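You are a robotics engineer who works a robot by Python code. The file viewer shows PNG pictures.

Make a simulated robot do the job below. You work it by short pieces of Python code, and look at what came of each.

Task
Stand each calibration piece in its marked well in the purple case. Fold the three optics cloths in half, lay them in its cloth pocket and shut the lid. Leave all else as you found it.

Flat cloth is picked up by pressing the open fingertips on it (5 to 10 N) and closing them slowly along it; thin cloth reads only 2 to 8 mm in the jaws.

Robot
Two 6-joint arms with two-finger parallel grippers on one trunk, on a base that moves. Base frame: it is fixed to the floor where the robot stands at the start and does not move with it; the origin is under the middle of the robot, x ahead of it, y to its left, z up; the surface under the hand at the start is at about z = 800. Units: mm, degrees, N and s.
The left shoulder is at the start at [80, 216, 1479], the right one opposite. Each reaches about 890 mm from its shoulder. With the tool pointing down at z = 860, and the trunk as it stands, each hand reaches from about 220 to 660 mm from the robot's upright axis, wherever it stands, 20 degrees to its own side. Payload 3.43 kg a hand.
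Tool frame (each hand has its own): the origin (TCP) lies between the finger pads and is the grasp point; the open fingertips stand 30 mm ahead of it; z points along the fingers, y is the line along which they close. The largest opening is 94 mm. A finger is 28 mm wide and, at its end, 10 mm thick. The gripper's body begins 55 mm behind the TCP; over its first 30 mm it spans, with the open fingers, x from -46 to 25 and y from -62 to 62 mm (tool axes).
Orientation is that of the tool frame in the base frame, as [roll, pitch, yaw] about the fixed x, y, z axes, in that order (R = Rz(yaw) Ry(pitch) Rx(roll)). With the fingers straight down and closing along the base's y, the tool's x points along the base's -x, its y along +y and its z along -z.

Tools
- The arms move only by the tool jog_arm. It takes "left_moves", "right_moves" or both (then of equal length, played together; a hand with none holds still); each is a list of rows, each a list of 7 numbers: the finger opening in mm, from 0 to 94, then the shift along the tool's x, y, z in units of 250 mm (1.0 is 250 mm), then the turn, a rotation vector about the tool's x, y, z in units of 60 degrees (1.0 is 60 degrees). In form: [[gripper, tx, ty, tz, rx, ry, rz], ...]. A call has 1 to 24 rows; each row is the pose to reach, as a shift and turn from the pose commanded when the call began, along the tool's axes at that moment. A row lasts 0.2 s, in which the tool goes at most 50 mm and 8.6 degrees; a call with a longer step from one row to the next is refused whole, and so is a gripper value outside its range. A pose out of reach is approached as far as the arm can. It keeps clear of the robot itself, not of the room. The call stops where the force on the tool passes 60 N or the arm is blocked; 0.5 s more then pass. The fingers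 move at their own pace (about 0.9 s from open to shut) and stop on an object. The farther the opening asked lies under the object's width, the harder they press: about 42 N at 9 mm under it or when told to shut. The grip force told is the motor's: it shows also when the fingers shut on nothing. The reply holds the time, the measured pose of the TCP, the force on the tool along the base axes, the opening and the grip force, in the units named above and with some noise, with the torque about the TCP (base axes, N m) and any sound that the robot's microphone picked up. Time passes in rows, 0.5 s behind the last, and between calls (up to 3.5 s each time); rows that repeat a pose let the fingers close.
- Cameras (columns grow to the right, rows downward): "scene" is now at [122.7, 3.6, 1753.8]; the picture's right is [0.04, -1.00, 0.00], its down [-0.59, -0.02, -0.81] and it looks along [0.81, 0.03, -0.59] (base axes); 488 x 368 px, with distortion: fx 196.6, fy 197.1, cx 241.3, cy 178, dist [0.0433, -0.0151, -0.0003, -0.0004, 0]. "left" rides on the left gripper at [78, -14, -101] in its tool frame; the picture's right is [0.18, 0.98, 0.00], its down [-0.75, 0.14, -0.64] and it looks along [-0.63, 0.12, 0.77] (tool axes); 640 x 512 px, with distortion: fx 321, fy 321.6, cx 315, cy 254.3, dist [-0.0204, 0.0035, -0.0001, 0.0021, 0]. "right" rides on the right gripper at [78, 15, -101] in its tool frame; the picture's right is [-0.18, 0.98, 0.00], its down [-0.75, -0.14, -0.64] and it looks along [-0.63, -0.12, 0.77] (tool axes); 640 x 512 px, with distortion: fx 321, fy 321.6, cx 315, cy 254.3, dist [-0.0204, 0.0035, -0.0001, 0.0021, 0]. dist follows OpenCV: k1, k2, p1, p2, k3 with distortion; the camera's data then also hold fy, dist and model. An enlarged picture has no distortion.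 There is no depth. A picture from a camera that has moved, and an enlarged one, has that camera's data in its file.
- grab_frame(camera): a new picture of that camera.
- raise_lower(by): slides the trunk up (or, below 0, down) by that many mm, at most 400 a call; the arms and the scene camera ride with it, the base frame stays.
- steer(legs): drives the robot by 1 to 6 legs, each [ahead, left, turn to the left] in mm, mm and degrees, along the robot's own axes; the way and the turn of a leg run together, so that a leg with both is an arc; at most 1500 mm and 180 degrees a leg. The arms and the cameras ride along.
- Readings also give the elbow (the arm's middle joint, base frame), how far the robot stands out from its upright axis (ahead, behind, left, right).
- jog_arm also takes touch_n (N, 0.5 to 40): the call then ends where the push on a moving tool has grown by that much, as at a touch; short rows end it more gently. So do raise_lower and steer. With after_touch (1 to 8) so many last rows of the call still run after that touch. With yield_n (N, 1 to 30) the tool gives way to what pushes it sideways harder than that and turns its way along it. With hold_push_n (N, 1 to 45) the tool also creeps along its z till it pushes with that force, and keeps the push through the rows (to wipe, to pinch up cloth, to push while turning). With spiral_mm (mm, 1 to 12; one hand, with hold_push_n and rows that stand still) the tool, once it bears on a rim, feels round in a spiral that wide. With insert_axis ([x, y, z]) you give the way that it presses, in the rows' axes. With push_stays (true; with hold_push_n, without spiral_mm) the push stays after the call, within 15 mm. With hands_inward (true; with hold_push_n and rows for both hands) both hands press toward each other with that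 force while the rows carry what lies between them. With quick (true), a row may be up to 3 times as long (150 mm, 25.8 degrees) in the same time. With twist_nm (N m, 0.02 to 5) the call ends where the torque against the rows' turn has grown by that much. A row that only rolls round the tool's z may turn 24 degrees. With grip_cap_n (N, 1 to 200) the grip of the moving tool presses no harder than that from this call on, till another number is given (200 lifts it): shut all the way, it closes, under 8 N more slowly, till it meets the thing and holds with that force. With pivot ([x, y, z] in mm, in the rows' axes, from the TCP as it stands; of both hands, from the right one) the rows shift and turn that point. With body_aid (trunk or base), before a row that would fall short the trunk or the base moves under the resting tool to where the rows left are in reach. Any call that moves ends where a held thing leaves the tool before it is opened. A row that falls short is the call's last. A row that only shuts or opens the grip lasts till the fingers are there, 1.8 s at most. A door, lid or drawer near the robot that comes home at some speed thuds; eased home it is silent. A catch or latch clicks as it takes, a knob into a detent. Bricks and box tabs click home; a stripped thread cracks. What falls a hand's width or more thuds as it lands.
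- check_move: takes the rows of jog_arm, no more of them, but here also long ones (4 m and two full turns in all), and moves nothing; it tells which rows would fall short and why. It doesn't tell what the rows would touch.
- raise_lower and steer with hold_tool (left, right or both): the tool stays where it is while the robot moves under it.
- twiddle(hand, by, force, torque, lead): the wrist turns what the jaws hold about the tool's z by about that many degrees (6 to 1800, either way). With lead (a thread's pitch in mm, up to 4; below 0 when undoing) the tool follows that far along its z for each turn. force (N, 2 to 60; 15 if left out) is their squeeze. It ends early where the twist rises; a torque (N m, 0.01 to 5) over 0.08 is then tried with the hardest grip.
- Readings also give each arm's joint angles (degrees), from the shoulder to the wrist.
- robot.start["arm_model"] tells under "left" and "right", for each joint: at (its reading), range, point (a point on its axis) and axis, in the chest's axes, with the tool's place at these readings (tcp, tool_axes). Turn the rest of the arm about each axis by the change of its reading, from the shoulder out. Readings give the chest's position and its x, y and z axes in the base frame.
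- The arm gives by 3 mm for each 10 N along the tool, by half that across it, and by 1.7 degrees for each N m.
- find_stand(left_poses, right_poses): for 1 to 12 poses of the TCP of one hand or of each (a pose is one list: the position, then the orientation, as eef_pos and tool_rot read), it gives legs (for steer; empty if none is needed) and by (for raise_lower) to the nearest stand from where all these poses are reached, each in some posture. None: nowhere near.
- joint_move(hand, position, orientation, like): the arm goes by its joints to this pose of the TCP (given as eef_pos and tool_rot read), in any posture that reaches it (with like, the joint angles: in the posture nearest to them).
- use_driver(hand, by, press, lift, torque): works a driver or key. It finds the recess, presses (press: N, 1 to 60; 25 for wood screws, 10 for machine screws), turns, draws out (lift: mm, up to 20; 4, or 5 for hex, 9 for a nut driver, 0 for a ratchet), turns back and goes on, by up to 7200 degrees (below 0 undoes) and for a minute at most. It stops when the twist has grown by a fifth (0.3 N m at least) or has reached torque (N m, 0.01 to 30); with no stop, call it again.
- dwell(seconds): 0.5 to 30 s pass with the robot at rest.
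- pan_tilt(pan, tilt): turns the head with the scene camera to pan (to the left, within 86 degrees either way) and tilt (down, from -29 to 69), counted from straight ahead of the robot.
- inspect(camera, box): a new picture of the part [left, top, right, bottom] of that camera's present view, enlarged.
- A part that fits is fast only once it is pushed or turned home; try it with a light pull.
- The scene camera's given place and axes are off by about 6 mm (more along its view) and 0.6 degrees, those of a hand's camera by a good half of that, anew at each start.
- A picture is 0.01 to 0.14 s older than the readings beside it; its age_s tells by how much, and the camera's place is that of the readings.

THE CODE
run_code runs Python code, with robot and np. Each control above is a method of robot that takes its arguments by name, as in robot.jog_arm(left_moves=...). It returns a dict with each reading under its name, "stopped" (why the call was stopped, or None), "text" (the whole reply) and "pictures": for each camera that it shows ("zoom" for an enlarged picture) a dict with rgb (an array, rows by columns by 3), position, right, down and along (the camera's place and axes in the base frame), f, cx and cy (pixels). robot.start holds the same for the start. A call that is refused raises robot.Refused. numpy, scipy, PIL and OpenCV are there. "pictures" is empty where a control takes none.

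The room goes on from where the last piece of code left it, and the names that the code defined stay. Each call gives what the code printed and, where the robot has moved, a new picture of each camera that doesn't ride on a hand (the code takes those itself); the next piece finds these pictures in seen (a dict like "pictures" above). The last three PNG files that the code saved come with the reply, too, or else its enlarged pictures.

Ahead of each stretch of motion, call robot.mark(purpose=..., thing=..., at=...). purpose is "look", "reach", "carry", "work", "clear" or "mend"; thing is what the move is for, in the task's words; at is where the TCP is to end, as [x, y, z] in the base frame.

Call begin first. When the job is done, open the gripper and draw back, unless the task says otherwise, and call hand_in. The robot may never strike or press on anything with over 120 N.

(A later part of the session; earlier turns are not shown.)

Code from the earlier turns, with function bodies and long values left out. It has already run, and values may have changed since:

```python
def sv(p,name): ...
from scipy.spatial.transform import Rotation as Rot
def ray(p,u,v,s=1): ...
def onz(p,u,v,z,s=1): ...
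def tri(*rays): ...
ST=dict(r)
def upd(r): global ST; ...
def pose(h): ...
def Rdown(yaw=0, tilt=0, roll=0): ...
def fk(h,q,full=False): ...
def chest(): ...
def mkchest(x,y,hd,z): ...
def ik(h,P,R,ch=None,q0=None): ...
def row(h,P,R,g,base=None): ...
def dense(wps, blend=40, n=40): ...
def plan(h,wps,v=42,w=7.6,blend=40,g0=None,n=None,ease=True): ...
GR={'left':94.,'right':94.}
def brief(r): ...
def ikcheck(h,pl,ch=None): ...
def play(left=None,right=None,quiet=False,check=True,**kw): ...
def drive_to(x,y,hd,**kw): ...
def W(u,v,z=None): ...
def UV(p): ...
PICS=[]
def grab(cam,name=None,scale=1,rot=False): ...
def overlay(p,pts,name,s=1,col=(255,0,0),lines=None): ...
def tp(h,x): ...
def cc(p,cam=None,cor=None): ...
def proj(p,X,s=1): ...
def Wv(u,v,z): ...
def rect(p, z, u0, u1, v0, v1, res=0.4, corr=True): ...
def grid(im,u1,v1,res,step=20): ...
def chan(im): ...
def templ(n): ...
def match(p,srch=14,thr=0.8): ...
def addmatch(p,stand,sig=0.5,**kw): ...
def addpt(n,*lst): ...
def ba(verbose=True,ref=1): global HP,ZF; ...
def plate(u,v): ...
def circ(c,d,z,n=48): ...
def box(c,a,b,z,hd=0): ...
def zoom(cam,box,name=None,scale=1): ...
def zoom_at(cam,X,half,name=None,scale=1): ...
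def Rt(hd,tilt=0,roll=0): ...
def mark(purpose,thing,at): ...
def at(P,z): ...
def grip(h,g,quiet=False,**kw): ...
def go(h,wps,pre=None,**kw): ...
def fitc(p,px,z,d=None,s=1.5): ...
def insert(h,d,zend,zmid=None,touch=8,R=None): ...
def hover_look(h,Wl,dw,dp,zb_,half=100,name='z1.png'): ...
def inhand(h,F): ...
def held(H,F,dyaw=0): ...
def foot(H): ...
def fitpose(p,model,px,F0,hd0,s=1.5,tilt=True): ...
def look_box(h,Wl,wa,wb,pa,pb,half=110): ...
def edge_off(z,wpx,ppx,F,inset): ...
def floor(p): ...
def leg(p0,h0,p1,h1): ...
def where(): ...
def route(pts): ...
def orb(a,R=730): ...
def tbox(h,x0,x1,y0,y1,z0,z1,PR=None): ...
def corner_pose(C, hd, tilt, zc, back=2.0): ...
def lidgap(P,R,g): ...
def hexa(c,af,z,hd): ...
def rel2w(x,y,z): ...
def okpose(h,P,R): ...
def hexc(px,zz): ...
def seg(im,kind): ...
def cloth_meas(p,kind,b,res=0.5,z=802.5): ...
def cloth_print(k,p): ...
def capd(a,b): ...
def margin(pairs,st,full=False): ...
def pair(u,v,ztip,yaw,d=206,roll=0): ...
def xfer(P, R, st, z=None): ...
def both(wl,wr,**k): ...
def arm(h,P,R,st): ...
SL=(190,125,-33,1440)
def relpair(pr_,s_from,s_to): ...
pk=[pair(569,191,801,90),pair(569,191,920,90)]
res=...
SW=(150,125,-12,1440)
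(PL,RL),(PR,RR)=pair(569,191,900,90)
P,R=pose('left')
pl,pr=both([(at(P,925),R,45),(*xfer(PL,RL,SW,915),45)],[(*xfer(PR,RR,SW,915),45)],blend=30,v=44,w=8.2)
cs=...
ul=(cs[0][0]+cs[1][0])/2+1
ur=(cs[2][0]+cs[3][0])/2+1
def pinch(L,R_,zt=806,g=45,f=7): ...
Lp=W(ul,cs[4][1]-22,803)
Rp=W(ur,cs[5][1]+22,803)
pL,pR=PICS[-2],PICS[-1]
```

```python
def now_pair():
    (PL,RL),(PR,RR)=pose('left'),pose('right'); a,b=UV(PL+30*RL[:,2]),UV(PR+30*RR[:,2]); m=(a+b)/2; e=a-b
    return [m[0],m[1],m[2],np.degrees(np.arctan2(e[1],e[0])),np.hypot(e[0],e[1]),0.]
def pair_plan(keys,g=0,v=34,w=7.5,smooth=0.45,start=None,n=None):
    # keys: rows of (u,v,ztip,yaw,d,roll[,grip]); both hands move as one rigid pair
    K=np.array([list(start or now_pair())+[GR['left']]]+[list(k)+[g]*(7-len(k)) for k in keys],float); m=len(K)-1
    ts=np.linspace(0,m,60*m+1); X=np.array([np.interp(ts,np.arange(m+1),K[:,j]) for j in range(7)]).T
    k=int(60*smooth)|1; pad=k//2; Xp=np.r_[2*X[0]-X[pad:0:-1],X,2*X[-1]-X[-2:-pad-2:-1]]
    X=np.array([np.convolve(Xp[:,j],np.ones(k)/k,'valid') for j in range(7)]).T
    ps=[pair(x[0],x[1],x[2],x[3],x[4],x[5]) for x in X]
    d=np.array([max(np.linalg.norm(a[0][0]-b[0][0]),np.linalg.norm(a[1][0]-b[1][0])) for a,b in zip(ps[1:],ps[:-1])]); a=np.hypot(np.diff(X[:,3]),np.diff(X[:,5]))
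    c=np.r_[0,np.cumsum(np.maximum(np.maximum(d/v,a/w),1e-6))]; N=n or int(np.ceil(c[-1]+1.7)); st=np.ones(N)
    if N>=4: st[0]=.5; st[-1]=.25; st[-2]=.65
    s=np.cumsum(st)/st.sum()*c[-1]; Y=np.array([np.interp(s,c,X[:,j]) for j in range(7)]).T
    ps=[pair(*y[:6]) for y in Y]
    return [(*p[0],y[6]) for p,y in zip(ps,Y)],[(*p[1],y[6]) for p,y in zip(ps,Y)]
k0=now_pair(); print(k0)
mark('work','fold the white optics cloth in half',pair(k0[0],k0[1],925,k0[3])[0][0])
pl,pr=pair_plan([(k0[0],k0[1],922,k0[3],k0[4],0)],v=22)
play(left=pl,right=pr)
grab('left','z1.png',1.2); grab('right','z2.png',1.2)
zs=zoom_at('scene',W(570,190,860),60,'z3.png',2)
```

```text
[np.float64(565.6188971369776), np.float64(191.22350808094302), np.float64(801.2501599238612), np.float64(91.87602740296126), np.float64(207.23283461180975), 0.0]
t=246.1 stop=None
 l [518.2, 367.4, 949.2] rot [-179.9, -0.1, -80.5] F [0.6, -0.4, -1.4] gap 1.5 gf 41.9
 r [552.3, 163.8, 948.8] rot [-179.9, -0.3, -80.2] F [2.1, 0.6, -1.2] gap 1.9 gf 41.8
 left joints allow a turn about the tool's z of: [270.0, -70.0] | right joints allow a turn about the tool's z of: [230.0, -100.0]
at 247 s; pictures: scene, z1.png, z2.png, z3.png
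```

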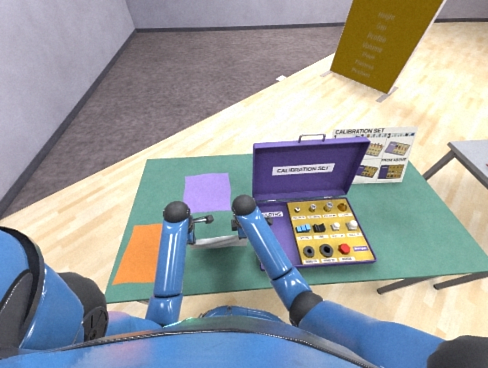

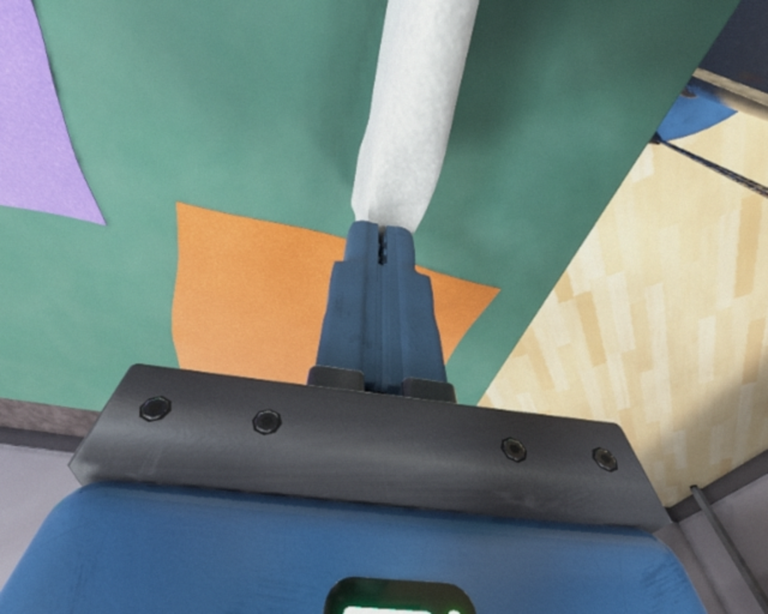

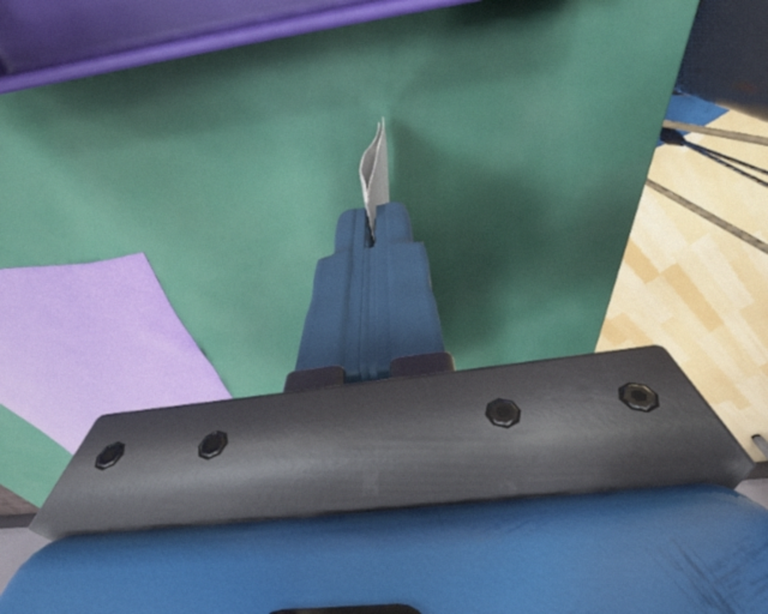

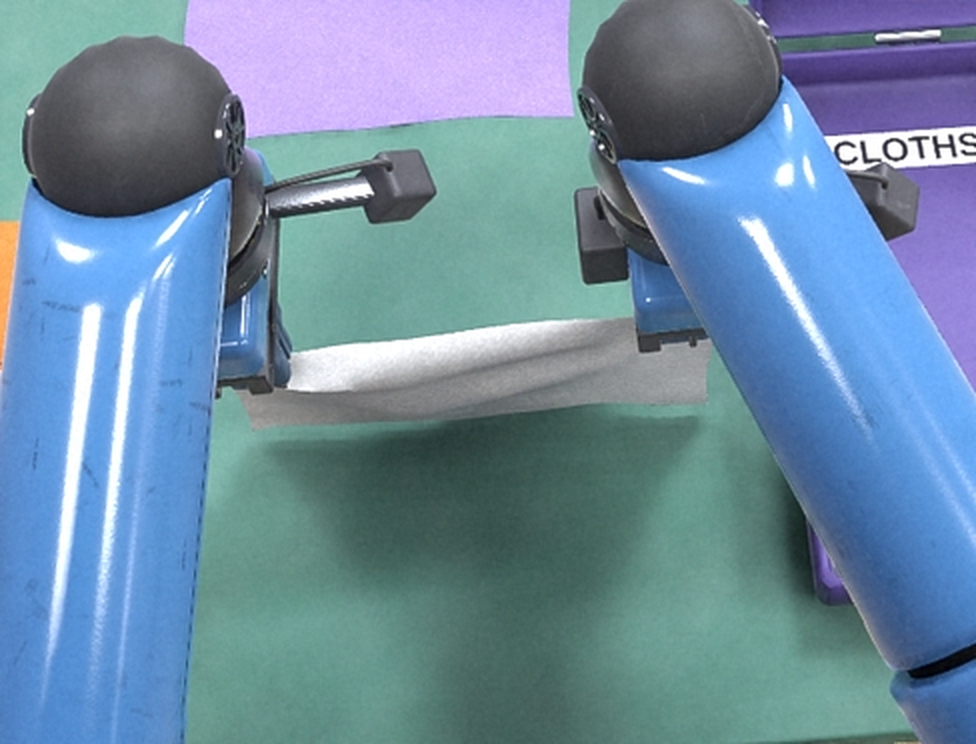

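```python
def key_at(key,s_to):
    # pair key to hold now so that it becomes 'key' once the robot stands at s_to
    p,h=where(); a=np.radians(h-s_to[2]); M=np.array([[np.cos(a),-np.sin(a)],[np.sin(a),np.cos(a)]])
    d=p+M@(np.array(key[:2])-np.array(s_to[:2])); return (d[0],d[1],key[2],key[3]+h-s_to[2])+tuple(key[4:])
def stnow(): return (*where()[0],where()[1],ST['chest position'][2])
def pm(pl,pr,st=None): return margin([(a[:2],b[:2]) for a,b in zip(pl,pr)],st or stnow(),True).min(0)
D=k0[4]-1
def laykeys(D,zf,ve=-107,u=609): return [(u,5,905,0,D,0),(u,-38,855+zf-805,0,D,7),(u,-68,zf+17,0,D,13),(u,ve,zf+8,0,D,14)]
PRE=(606,62,926,6,D,0)
pl2,pr2=pair_plan(laykeys(D,805),start=PRE); print(pm(pl2,pr2,SL))
kk=key_at(PRE,SL); print(kk)
pl,pr=pair_plan([kk],w=7); print(len(pl),pm(pl,pr))
mark('carry','white optics cloth',pair(609,-107,813,0,D,14)[0][0])
play(left=pl,right=pr)
route([SL[:3]])
r=upd(robot.pan_tilt(pan=10,tilt=54))
grab('left','z1.png',1.2); grab('right','z2.png',1.2)
zs=zoom_at('scene',W(610,0,850),70,'z3.png',2)
print(now_pair())
```

```text
[  1.1   4.4  36.4  98.4  16.9  44.1   4.3   0.9 123.    2.6   4. ]
(np.float64(562.2625045506827), np.float64(216.3125977280605), 926, np.float64(26.780450099985323), np.float64(206.23283461180975), 0)
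11 [ 67.7   2.8  58.4  92.1  10.   55.5   3.6  -0.5 138.7   5.6   3.6]
t=249.9 stop=None
 l [613.1, 348.2, 955.2] rot [179.5, -0.2, -145.3] F [-2.1, -1.9, -0.8] gap 1.5 gf 41.5
 r [443.4, 230.9, 956.2] rot [179.8, -0.3, -145.5] F [0.6, 0.4, 0.1] gap 1.9 gf 42.0
 left joints allow a turn about the tool's z of: [200.0, -130.0] | right joints allow a turn about the tool's z of: [60.0, -180.0]
t=251.6 stop=None
 l [692.5, 167.0, 955.4] rot [179.7, -0.2, -166.4] F [-2.3, -1.7, 0.8] gap 1.5 gf 41.8
 r [492.5, 117.5, 956.3] rot [179.9, -0.3, -166.2] F [1.3, 0.5, -0.1] gap 1.9 gf 42.3
(array([190.5, 124.2]), np.float64(-33.00175533651272))
[np.float64(606.4267744171199), np.float64(61.37215542736019), np.float64(925.7507539224943), np.float64(6.284494501532552), np.float64(206.13613017761972), 0.0]
at 253 s; pictures: scene, z1.png, z2.png, z3.png
```

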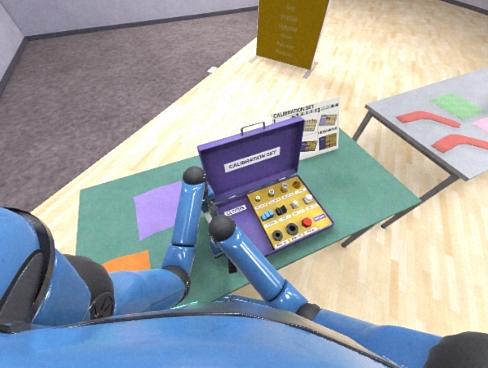

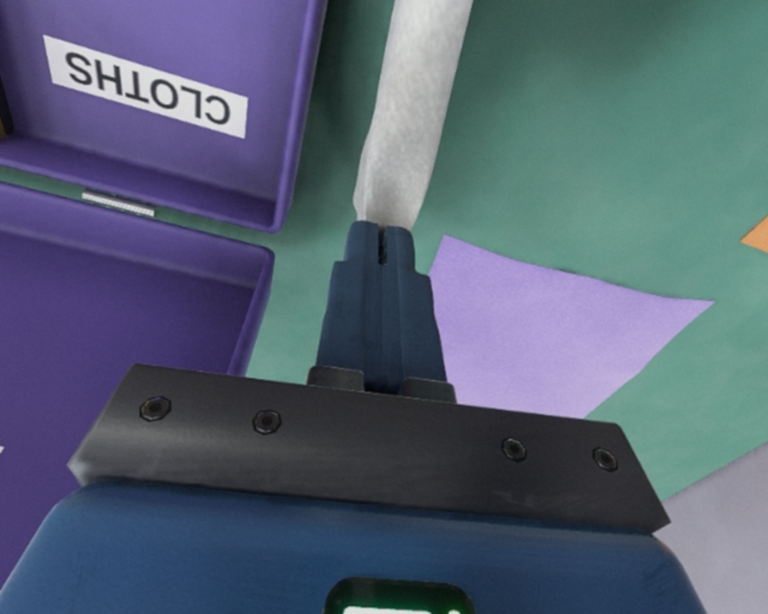

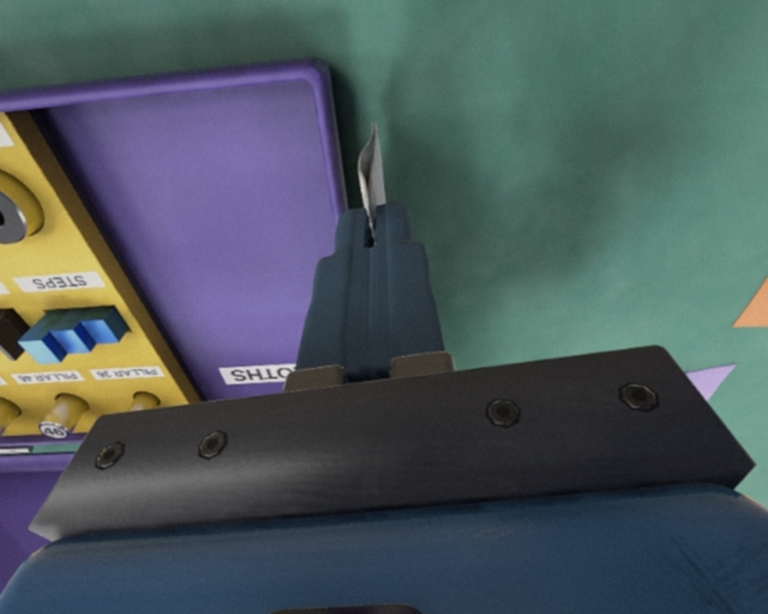

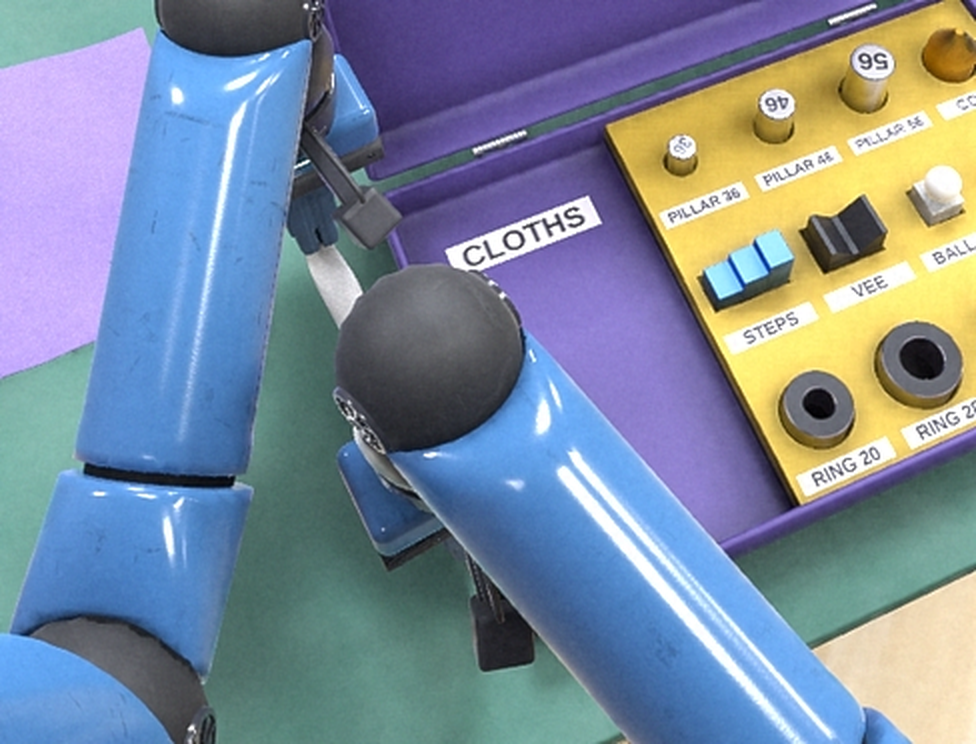

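```python
pL,pR=PICS[-2],PICS[-1]
print('near rim',UV(onz(cc(pR),200,84,842,1.2)),'left rim',UV(onz(cc(pR),325,130,842,1.2)),'plate foot',UV(onz(cc(pR),120,260,804.5,1.2)),'far rim',UV(onz(cc(pL),150,195,842,1.2)),UV(onz(cc(pL),300,120,842,1.2)))
pl,pr=pair_plan(laykeys(D,805),v=20); print(len(pl),pm(pl,pr))
play(left=pl,right=pr)
grab('left','z1.png',1.2); grab('right','z2.png',1.2)
zs=zoom_at('scene',W(610,-50,820),60,'z3.png',2)
```

```text
near rim [460.2 -32.7 842. ] left rim [486.6  24.3 842. ] plate foot [ 575.  -154.   804.5] far rim [758.6 -52.5 842. ] [692.5  26.2 842. ]
13 [  1.4   4.   36.4  97.7  15.9  44.3   4.1   0.5 123.1   2.5   4. ]
t=256.1 stop=None
 l [720.7, -17.9, 842.4] rot [166.0, 0.2, -172.1] F [1.5, -0.6, -1.2] gap 1.5 gf 42.0
 r [517.0, -45.7, 842.1] rot [166.2, -0.2, -172.5] F [-0.2, 2.2, -0.1] gap 1.9 gf 42.0
 left joints allow a turn about the tool's z of: [220.0, -110.0] | right joints allow a turn about the tool's z of: [180.0, -160.0]
at 256 s; pictures: scene, z1.png, z2.png, z3.png
```

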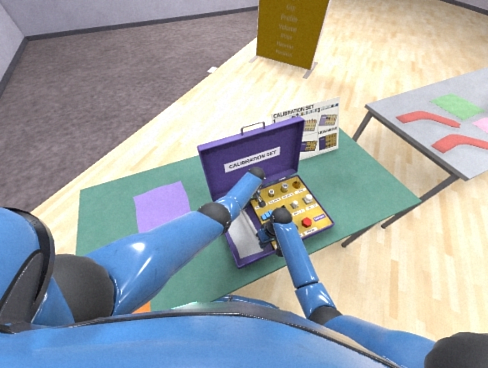

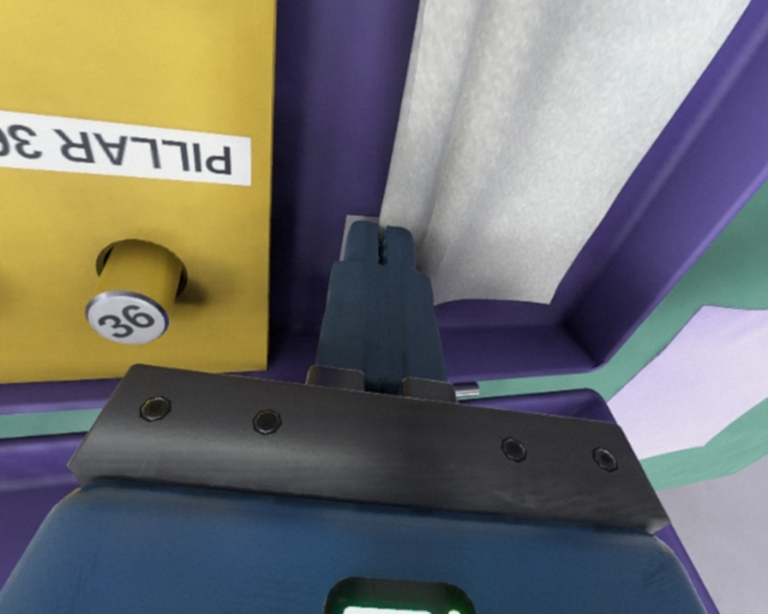

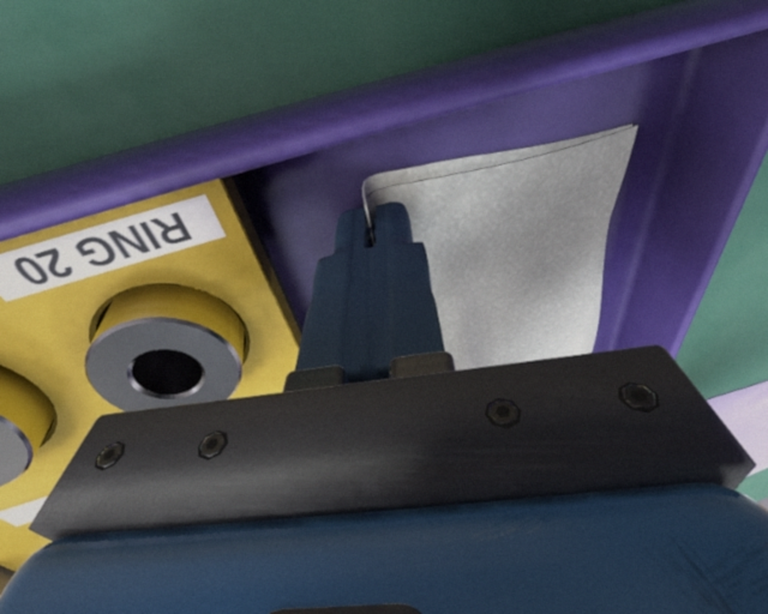

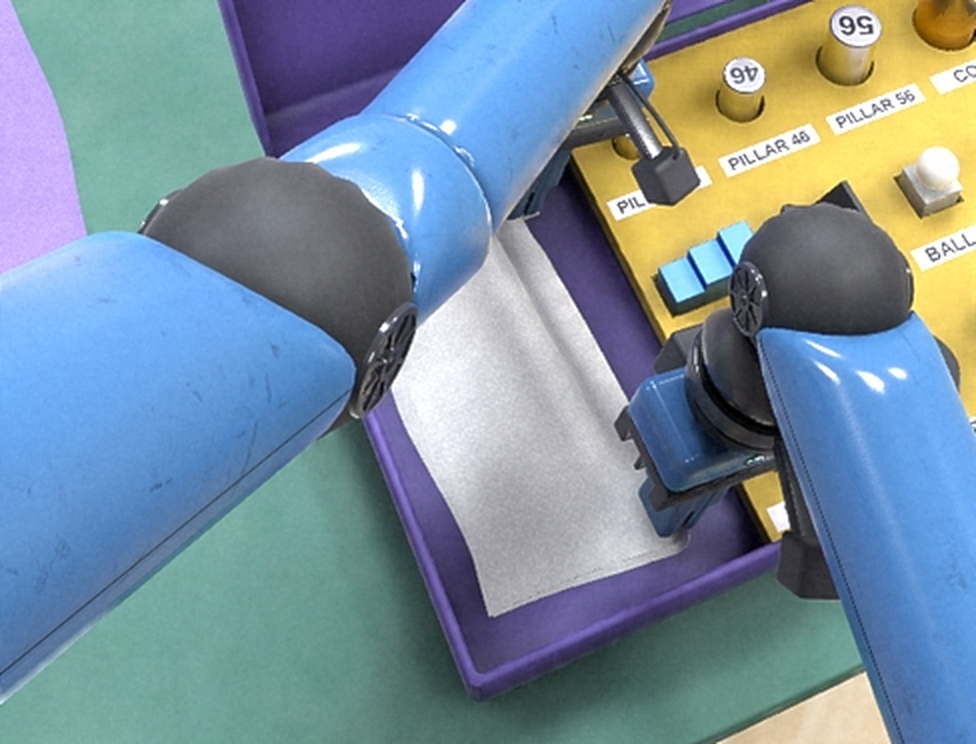

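```python
def release_keys(D,zf,ve=-107,u=609): return [(u,ve-13,zf+11,0,D,14,18),(u,ve-17,zf+34,0,D,14,20),(u,ve-8,895,0,D,8,24)]
SO=(150,260,0,1440)
ko=(578.5,487,912,86,212,0)
print(margin([pair(578.5,487,801,86,212),pair(578.5,487,922,86,212)],SO,True))
mark('clear','white optics cloth',pair(609,-115,895,0,D,8)[0][0])
r=upd(robot.jog_arm(left_moves=[[18.,0,0,0,0,0,0]],right_moves=[[18.,0,0,0,0,0,0]])); GR['left']=GR['right']=18.
k0=now_pair(); k0[5]=14
pl,pr=pair_plan(release_keys(D,805)+[(598,10,914,22,208,0,40),key_at(ko,SO)+(45,)],start=k0,v=30,smooth=0.6)
print(len(pl),pm(pl,pr))
play(left=pl,right=pr)
mark('reach','orange optics cloth',W(587,593,831))
route([SO[:3]])
r=upd(robot.pan_tilt(pan=5,tilt=52))
grab('left','z1.png',1.2); grab('right','z2.png',1.2)
zs=zoom_at('scene',W(610,-60,820),50,'z3.png',2)
```

```text
[[ 42.3  25.3  73.2  81.8  16.6  16.9  32.3  10.4 144.6  30.4  15.9]
 [ 69.4   3.7  73.2  81.8  17.3  40.3   9.7  10.4 144.6  28.5  15.9]]
15 [ -0.3   5.3  35.5  81.8  12.9  38.7   5.2  10.4 121.1   3.6  14. ]
t=260.6 stop=None
 l [709.9, 264.4, 941.5] rot [-180.0, -0.1, -119.4] F [2.4, -1.5, -1.8] gap 44.5 gf 0.0
 r [603.5, 79.4, 943.6] rot [-179.8, 0.2, -119.0] F [0.2, -1.3, 0.0] gap 42.9 gf 0.0
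 left joints allow a turn about the tool's z of: [240.0, -100.0] | right joints allow a turn about the tool's z of: [210.0, -130.0]
t=262.7 stop=None
 l [505.3, 662.0, 941.4] rot [180.0, 0.0, -86.7] F [1.2, -0.7, -2.2] gap 44.5 gf 0.1
 r [516.3, 449.5, 943.2] rot [-179.8, 0.3, -86.3] F [-1.0, 0.7, -0.2] gap 42.9 gf 0.0
(array([150.7, 257.8]), np.float64(-0.18411054437456809))
at 264 s; pictures: scene, z1.png, z2.png, z3.png
```

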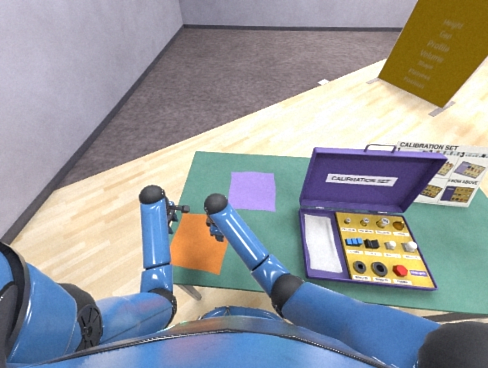

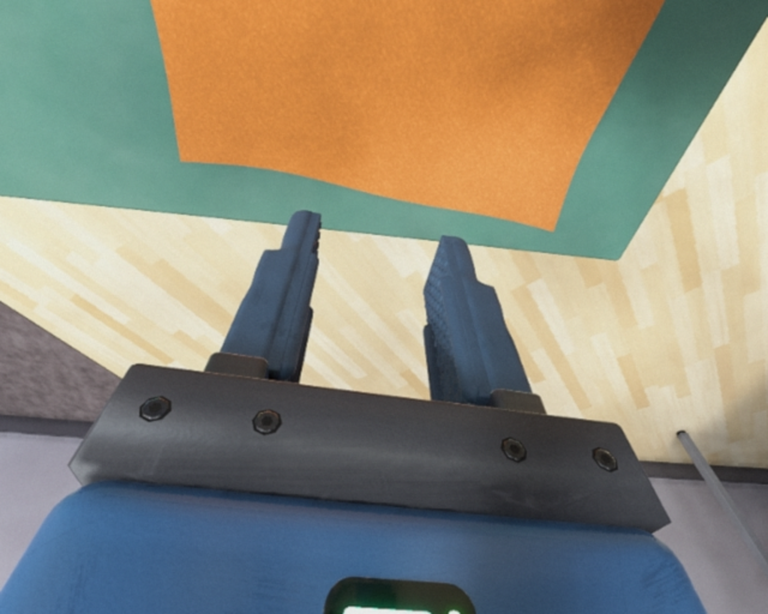

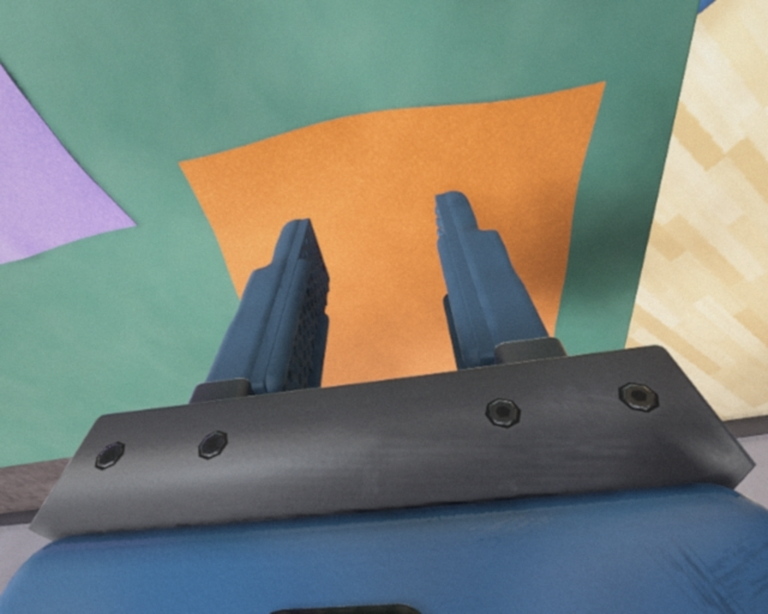

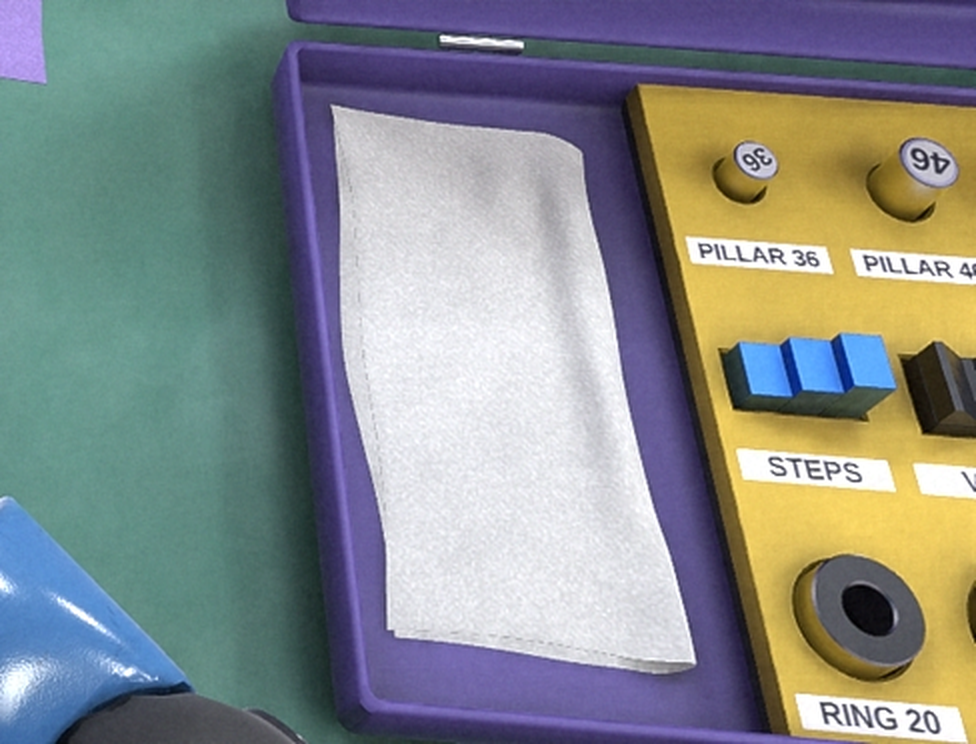

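```python
pL,pR=PICS[-2],PICS[-1]
cs=[UV(onz(cc(p),u,v,803,1.2)) for p,u,v in((pL,181,161),(pL,555,231),(pR,179,162),(pR,605,82),(pL,370,193),(pR,400,108))]; print(cs)
ml=(cs[0]+cs[1])/2; mr=(cs[2]+cs[3])/2; e=(ml-mr)/np.linalg.norm(ml-mr)
el=ml+e*((cs[4]-ml)@e); er=mr+e*((cs[5]-mr)@e); print(el,er)
Lp=W(*(el-21*e+[2,0,0])); Rp=W(*(er+21*e+[0.5,0,0])); print(UV(Lp),UV(Rp))
mark('reach','orange optics cloth',at(Lp,832))
pinch(Lp,Rp)
grab('left','z1.png',1.2); grab('right','z2.png',1.2)
```

```text
[array([708.8, 604.7, 803. ]), array([457.9, 625.7, 803. ]), array([692.8, 356. , 803. ]), array([443.9, 377.5, 803. ]), array([589.1, 612.7, 803. ]), array([554.7, 361.9, 803. ])]
[583.2 613.1 803. ] [568.  361.1 803. ]
[583.9 592.1 803. ] [569.8 382.1 803. ]
t=265.4 stop=None
 l [499.8, 665.0, 835.9] rot [179.8, -0.1, -86.2] F [1.5, -1.2, 2.1] gap 44.5 gf 0.1
 r [514.1, 455.1, 836.4] rot [-179.9, 0.1, -86.3] F [0.5, 0.8, 0.1] gap 42.9 gf 0.0
 left joints allow a turn about the tool's z of: [240.0, -100.0] | right joints allow a turn about the tool's z of: [210.0, -130.0]
t=271.1 stop=None
 l [500.0, 664.3, 831.4] rot [-180.0, 0.0, -86.1] F [1.3, -2.7, 6.5] gap 1.9 gf 42.0
 r [514.2, 455.2, 831.7] rot [-179.7, 0.2, -86.0] F [2.4, 1.5, 6.7] gap 1.9 gf 42.0
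 left joints allow a turn about the tool's z of: [240.0, -100.0] | right joints allow a turn about the tool's z of: [210.0, -130.0]
at 271 s; pictures: scene, z1.png, z2.png
```

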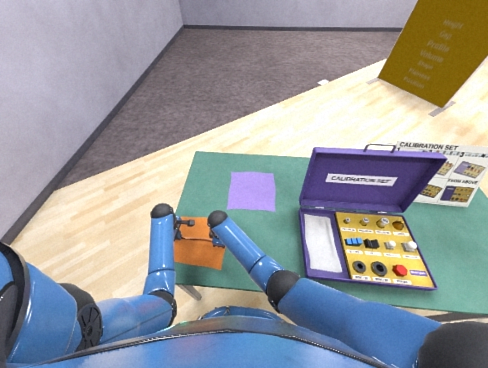

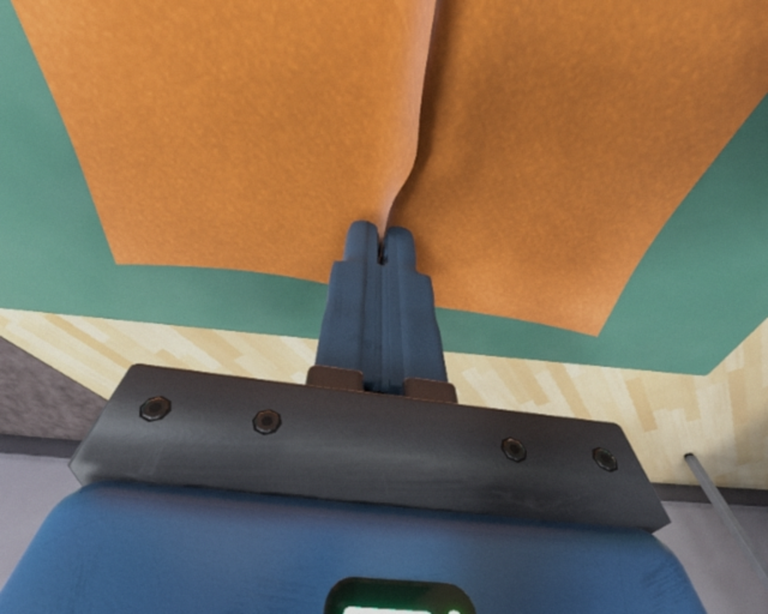

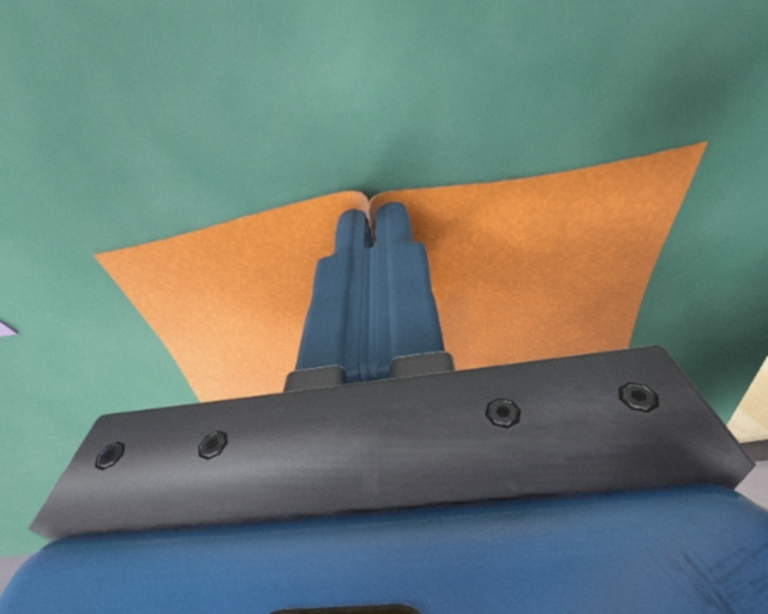

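```python
k0=now_pair(); D=k0[4]-1; PRE=(606,62,926,6,D,0); kk=key_at(PRE,SL)
mark('work','fold the orange optics cloth in half',pair(*kk)[0][0])
pl,pr=pair_plan([(k0[0],k0[1],915,k0[3],k0[4],0),kk],v=24,w=7,smooth=0.35); print(len(pl),pm(pl,pr))
play(left=pl,right=pr)
mark('carry','orange optics cloth',pair(609,-107,817,0,D,14)[0][0])
route([SL[:3]])
grab('left','z1.png',1.2); grab('right','z2.png',1.2)
print(now_pair())
```

```text
13 [ 45.9   3.3  58.5  81.3  14.1  19.1   3.6  -0.5 145.2   5.4   4. ]
t=274.2 stop=None
 l [543.1, 574.1, 952.6] rot [179.8, -0.1, -133.6] F [-0.3, 1.8, -1.2] gap 1.9 gf 41.8
 r [400.4, 422.9, 953.2] rot [-180.0, -0.2, -133.7] F [1.3, 0.0, -0.6] gap 1.9 gf 42.3
 left joints allow a turn about the tool's z of: [200.0, -130.0] | right joints allow a turn about the tool's z of: [60.0, -180.0]
t=276.7 stop=None
 l [694.2, 165.3, 952.4] rot [179.8, -0.1, -166.5] F [0.9, 0.8, -1.4] gap 1.9 gf 42.1
 r [492.4, 115.7, 953.3] rot [180.0, -0.2, -166.6] F [0.6, 0.1, 1.0] gap 1.9 gf 41.9
(array([191.1, 124.1]), np.float64(-33.10422470054133))
[np.float64(606.6919535313316), np.float64(59.78338148798838), np.float64(922.8502056164277), np.float64(6.137617500354896), np.float64(207.8591084652129), 0.0]
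at 277 s; pictures: scene, z1.png, z2.png
```

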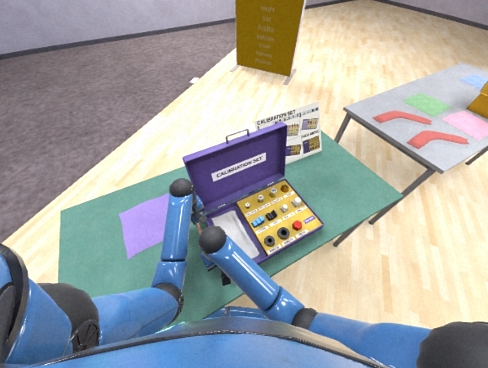

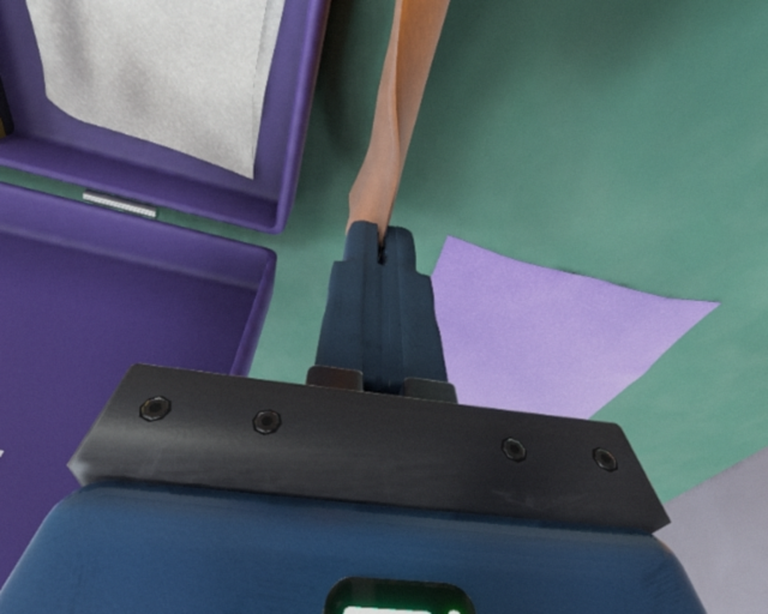

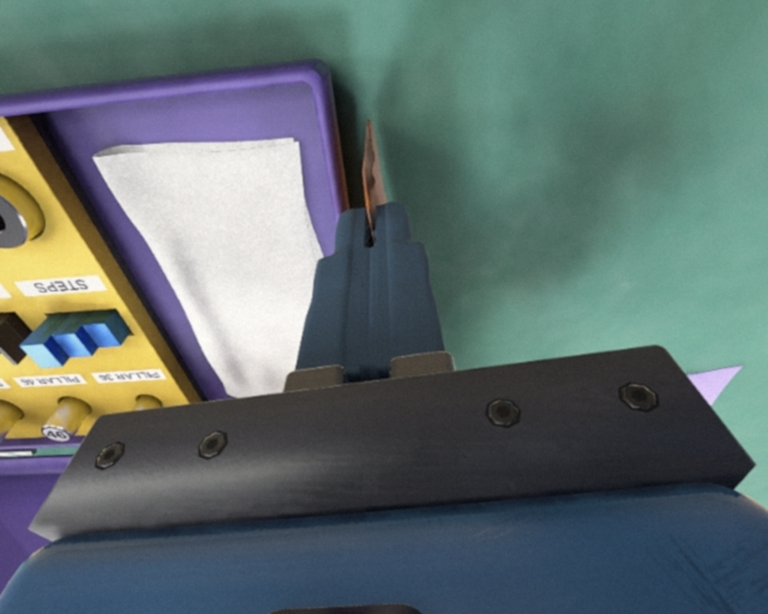

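```python
def laykeys(D,zf,ve=-107,u=609): return [(u,5,905,0,D,0),(u,-38,860+(zf-805)*.6,0,D,7),(u,-72,zf+24,0,D,13),(u,ve,zf+8,0,D,14)]
pl,pr=pair_plan(laykeys(D,814),v=20); print(len(pl),pm(pl,pr))
play(left=pl,right=pr)
grab('left','z1.png',1.2); grab('right','z2.png',1.2)
zs=zoom_at('scene',W(610,-50,820),60,'z3.png',2)
```

```text
13 [  3.2   4.4  36.6  97.7  15.9  46.8   4.5   0.5 123.2   2.2   4.3]
t=280.4 stop=None
 l [722.2, -16.5, 851.8] rot [166.4, 0.0, -172.1] F [1.9, -0.3, -1.7] gap 1.9 gf 41.9
 r [515.5, -45.1, 851.5] rot [166.1, 0.2, -172.4] F [0.6, 0.8, 1.1] gap 1.9 gf 42.0
 left joints allow a turn about the tool's z of: [220.0, -120.0] | right joints allow a turn about the tool's z of: [180.0, -160.0]
at 280 s; pictures: scene, z1.png, z2.png, z3.png
```

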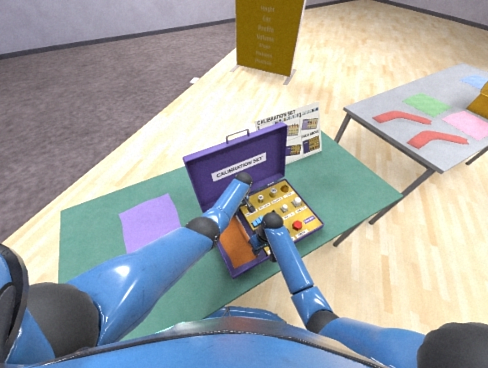

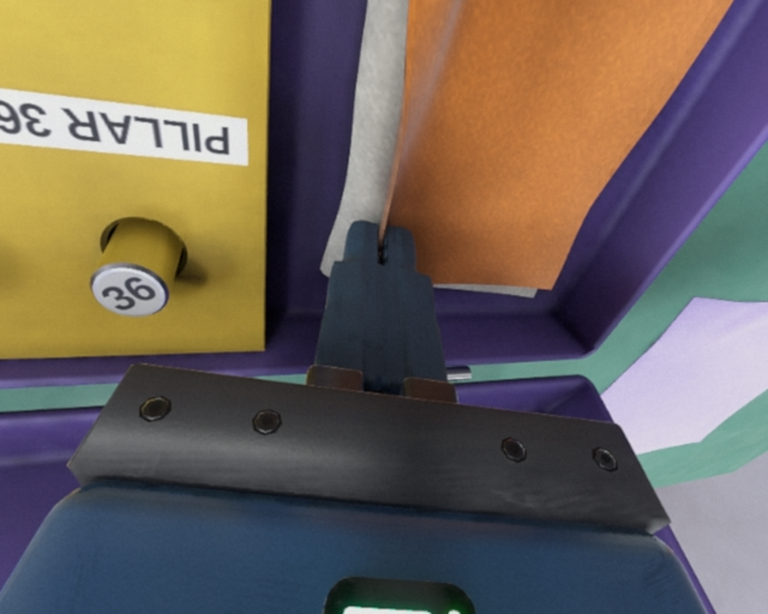

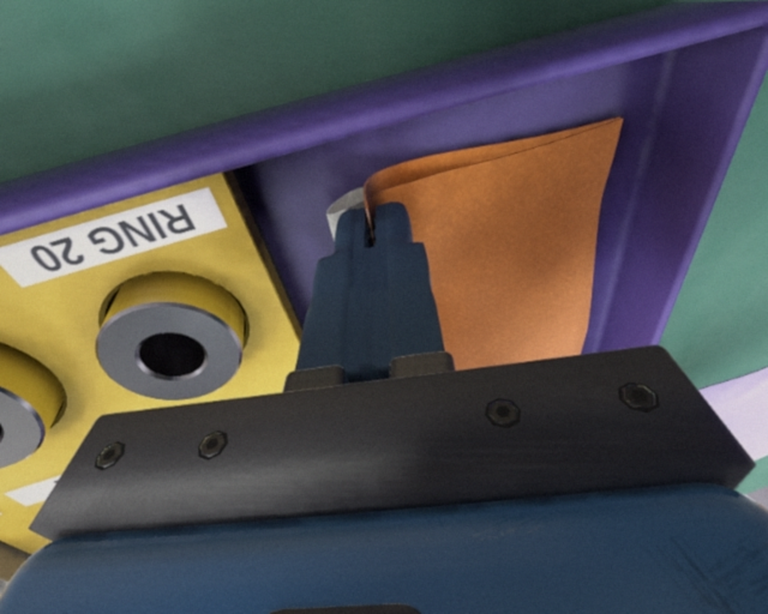

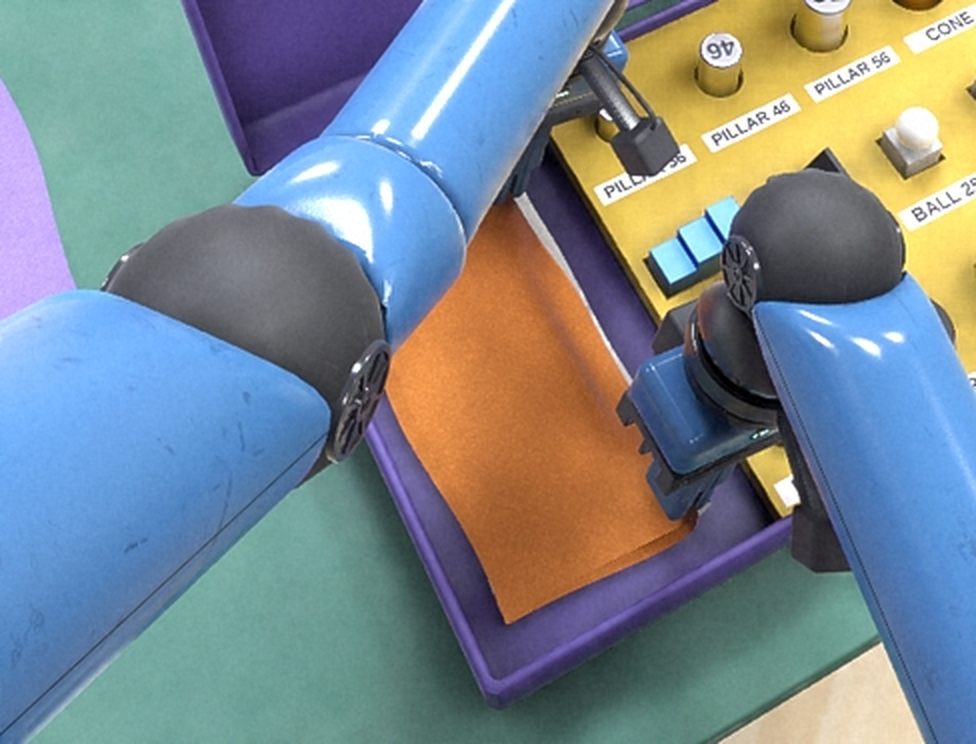

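```python
SLi=(212,247,0,1440)
print(margin([pair(877,260,801,91.4,212)],(212,247,0,1335),True),margin([pair(877,260,930,91.4,212)],SLi,True))
mark('clear','orange optics cloth',pair(609,-115,895,0,D,8)[0][0])
r=upd(robot.jog_arm(left_moves=[[18.,0,0,0,0,0,0]],right_moves=[[18.,0,0,0,0,0,0]])); GR['left']=GR['right']=18.
k0=now_pair(); k0[5]=14
pl,pr=pair_plan(release_keys(D,812)+[(585,-85,918,40,210,0,45)],start=k0,v=30,smooth=0.6)
print(len(pl),pm(pl,pr))
play(left=pl,right=pr,quiet=True)
mark('reach','lilac optics cloth',W(874.5,366,831))
route([SLi[:3]])
zs=zoom_at('scene',W(610,-60,820),50,'z3.png',2)
zli2=zoom_at('scene',W(880,262,802),50)
try: cloth_print('lilac',zli2)
except Exception as ex: print('hidden')
pl,pr=pair_plan([(877,260,930,91.4,212,0,45)],v=42); print(len(pl),pm(pl,pr))
play(left=pl,right=pr)
grab('left','z1.png',1.2); grab('right','z2.png',1.2)
```

```text
[[  5.3  28.7  45.6 109.4  81.1   2.3  31.9  43.2 111.8  84.9  15.9]] [[  8.8  23.4  45.6 109.4  79.6   5.8  25.9  43.2 111.8  82.7  15.9]]
10 [  1.1   5.4  35.8 110.8  19.2  46.9   4.   29.7 121.3   5.5  14.7]
t=285.7 stop=None
 l [631.1, 468.5, 948.1] rot [179.7, -0.1, -99.9] F [0.3, -0.1, -1.0] gap 45.2 gf 0.0
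 r [595.4, 260.6, 947.5] rot [179.6, 0.0, -99.7] F [-0.1, 0.7, 0.1] gap 44.1 gf 0.1
(array([211.7, 244.6]), np.float64(-0.4733627362682524))
lilac centre 893.4 270.2 area 227 ['941.2 (128)', '883.0 (255)', '874.0 (253)'] v edges 133.5 397.0
8 [  9.4   6.   44.3 108.7  24.    5.    4.5  31.9 112.5  12.2  15.6]
t=288.4 stop=None
 l [816.9, 481.1, 959.9] rot [-179.9, -0.1, -80.8] F [-0.3, 1.7, 0.6] gap 45.2 gf 0.1
 r [851.0, 272.7, 960.9] rot [-180.0, -0.1, -80.9] F [0.9, 0.3, -1.0] gap 44.1 gf 0.1
 left joints allow a turn about the tool's z of: [270.0, -70.0] | right joints allow a turn about the tool's z of: [250.0, -90.0]
at 288 s; pictures: scene, z3.png, z1.png, z2.png
```

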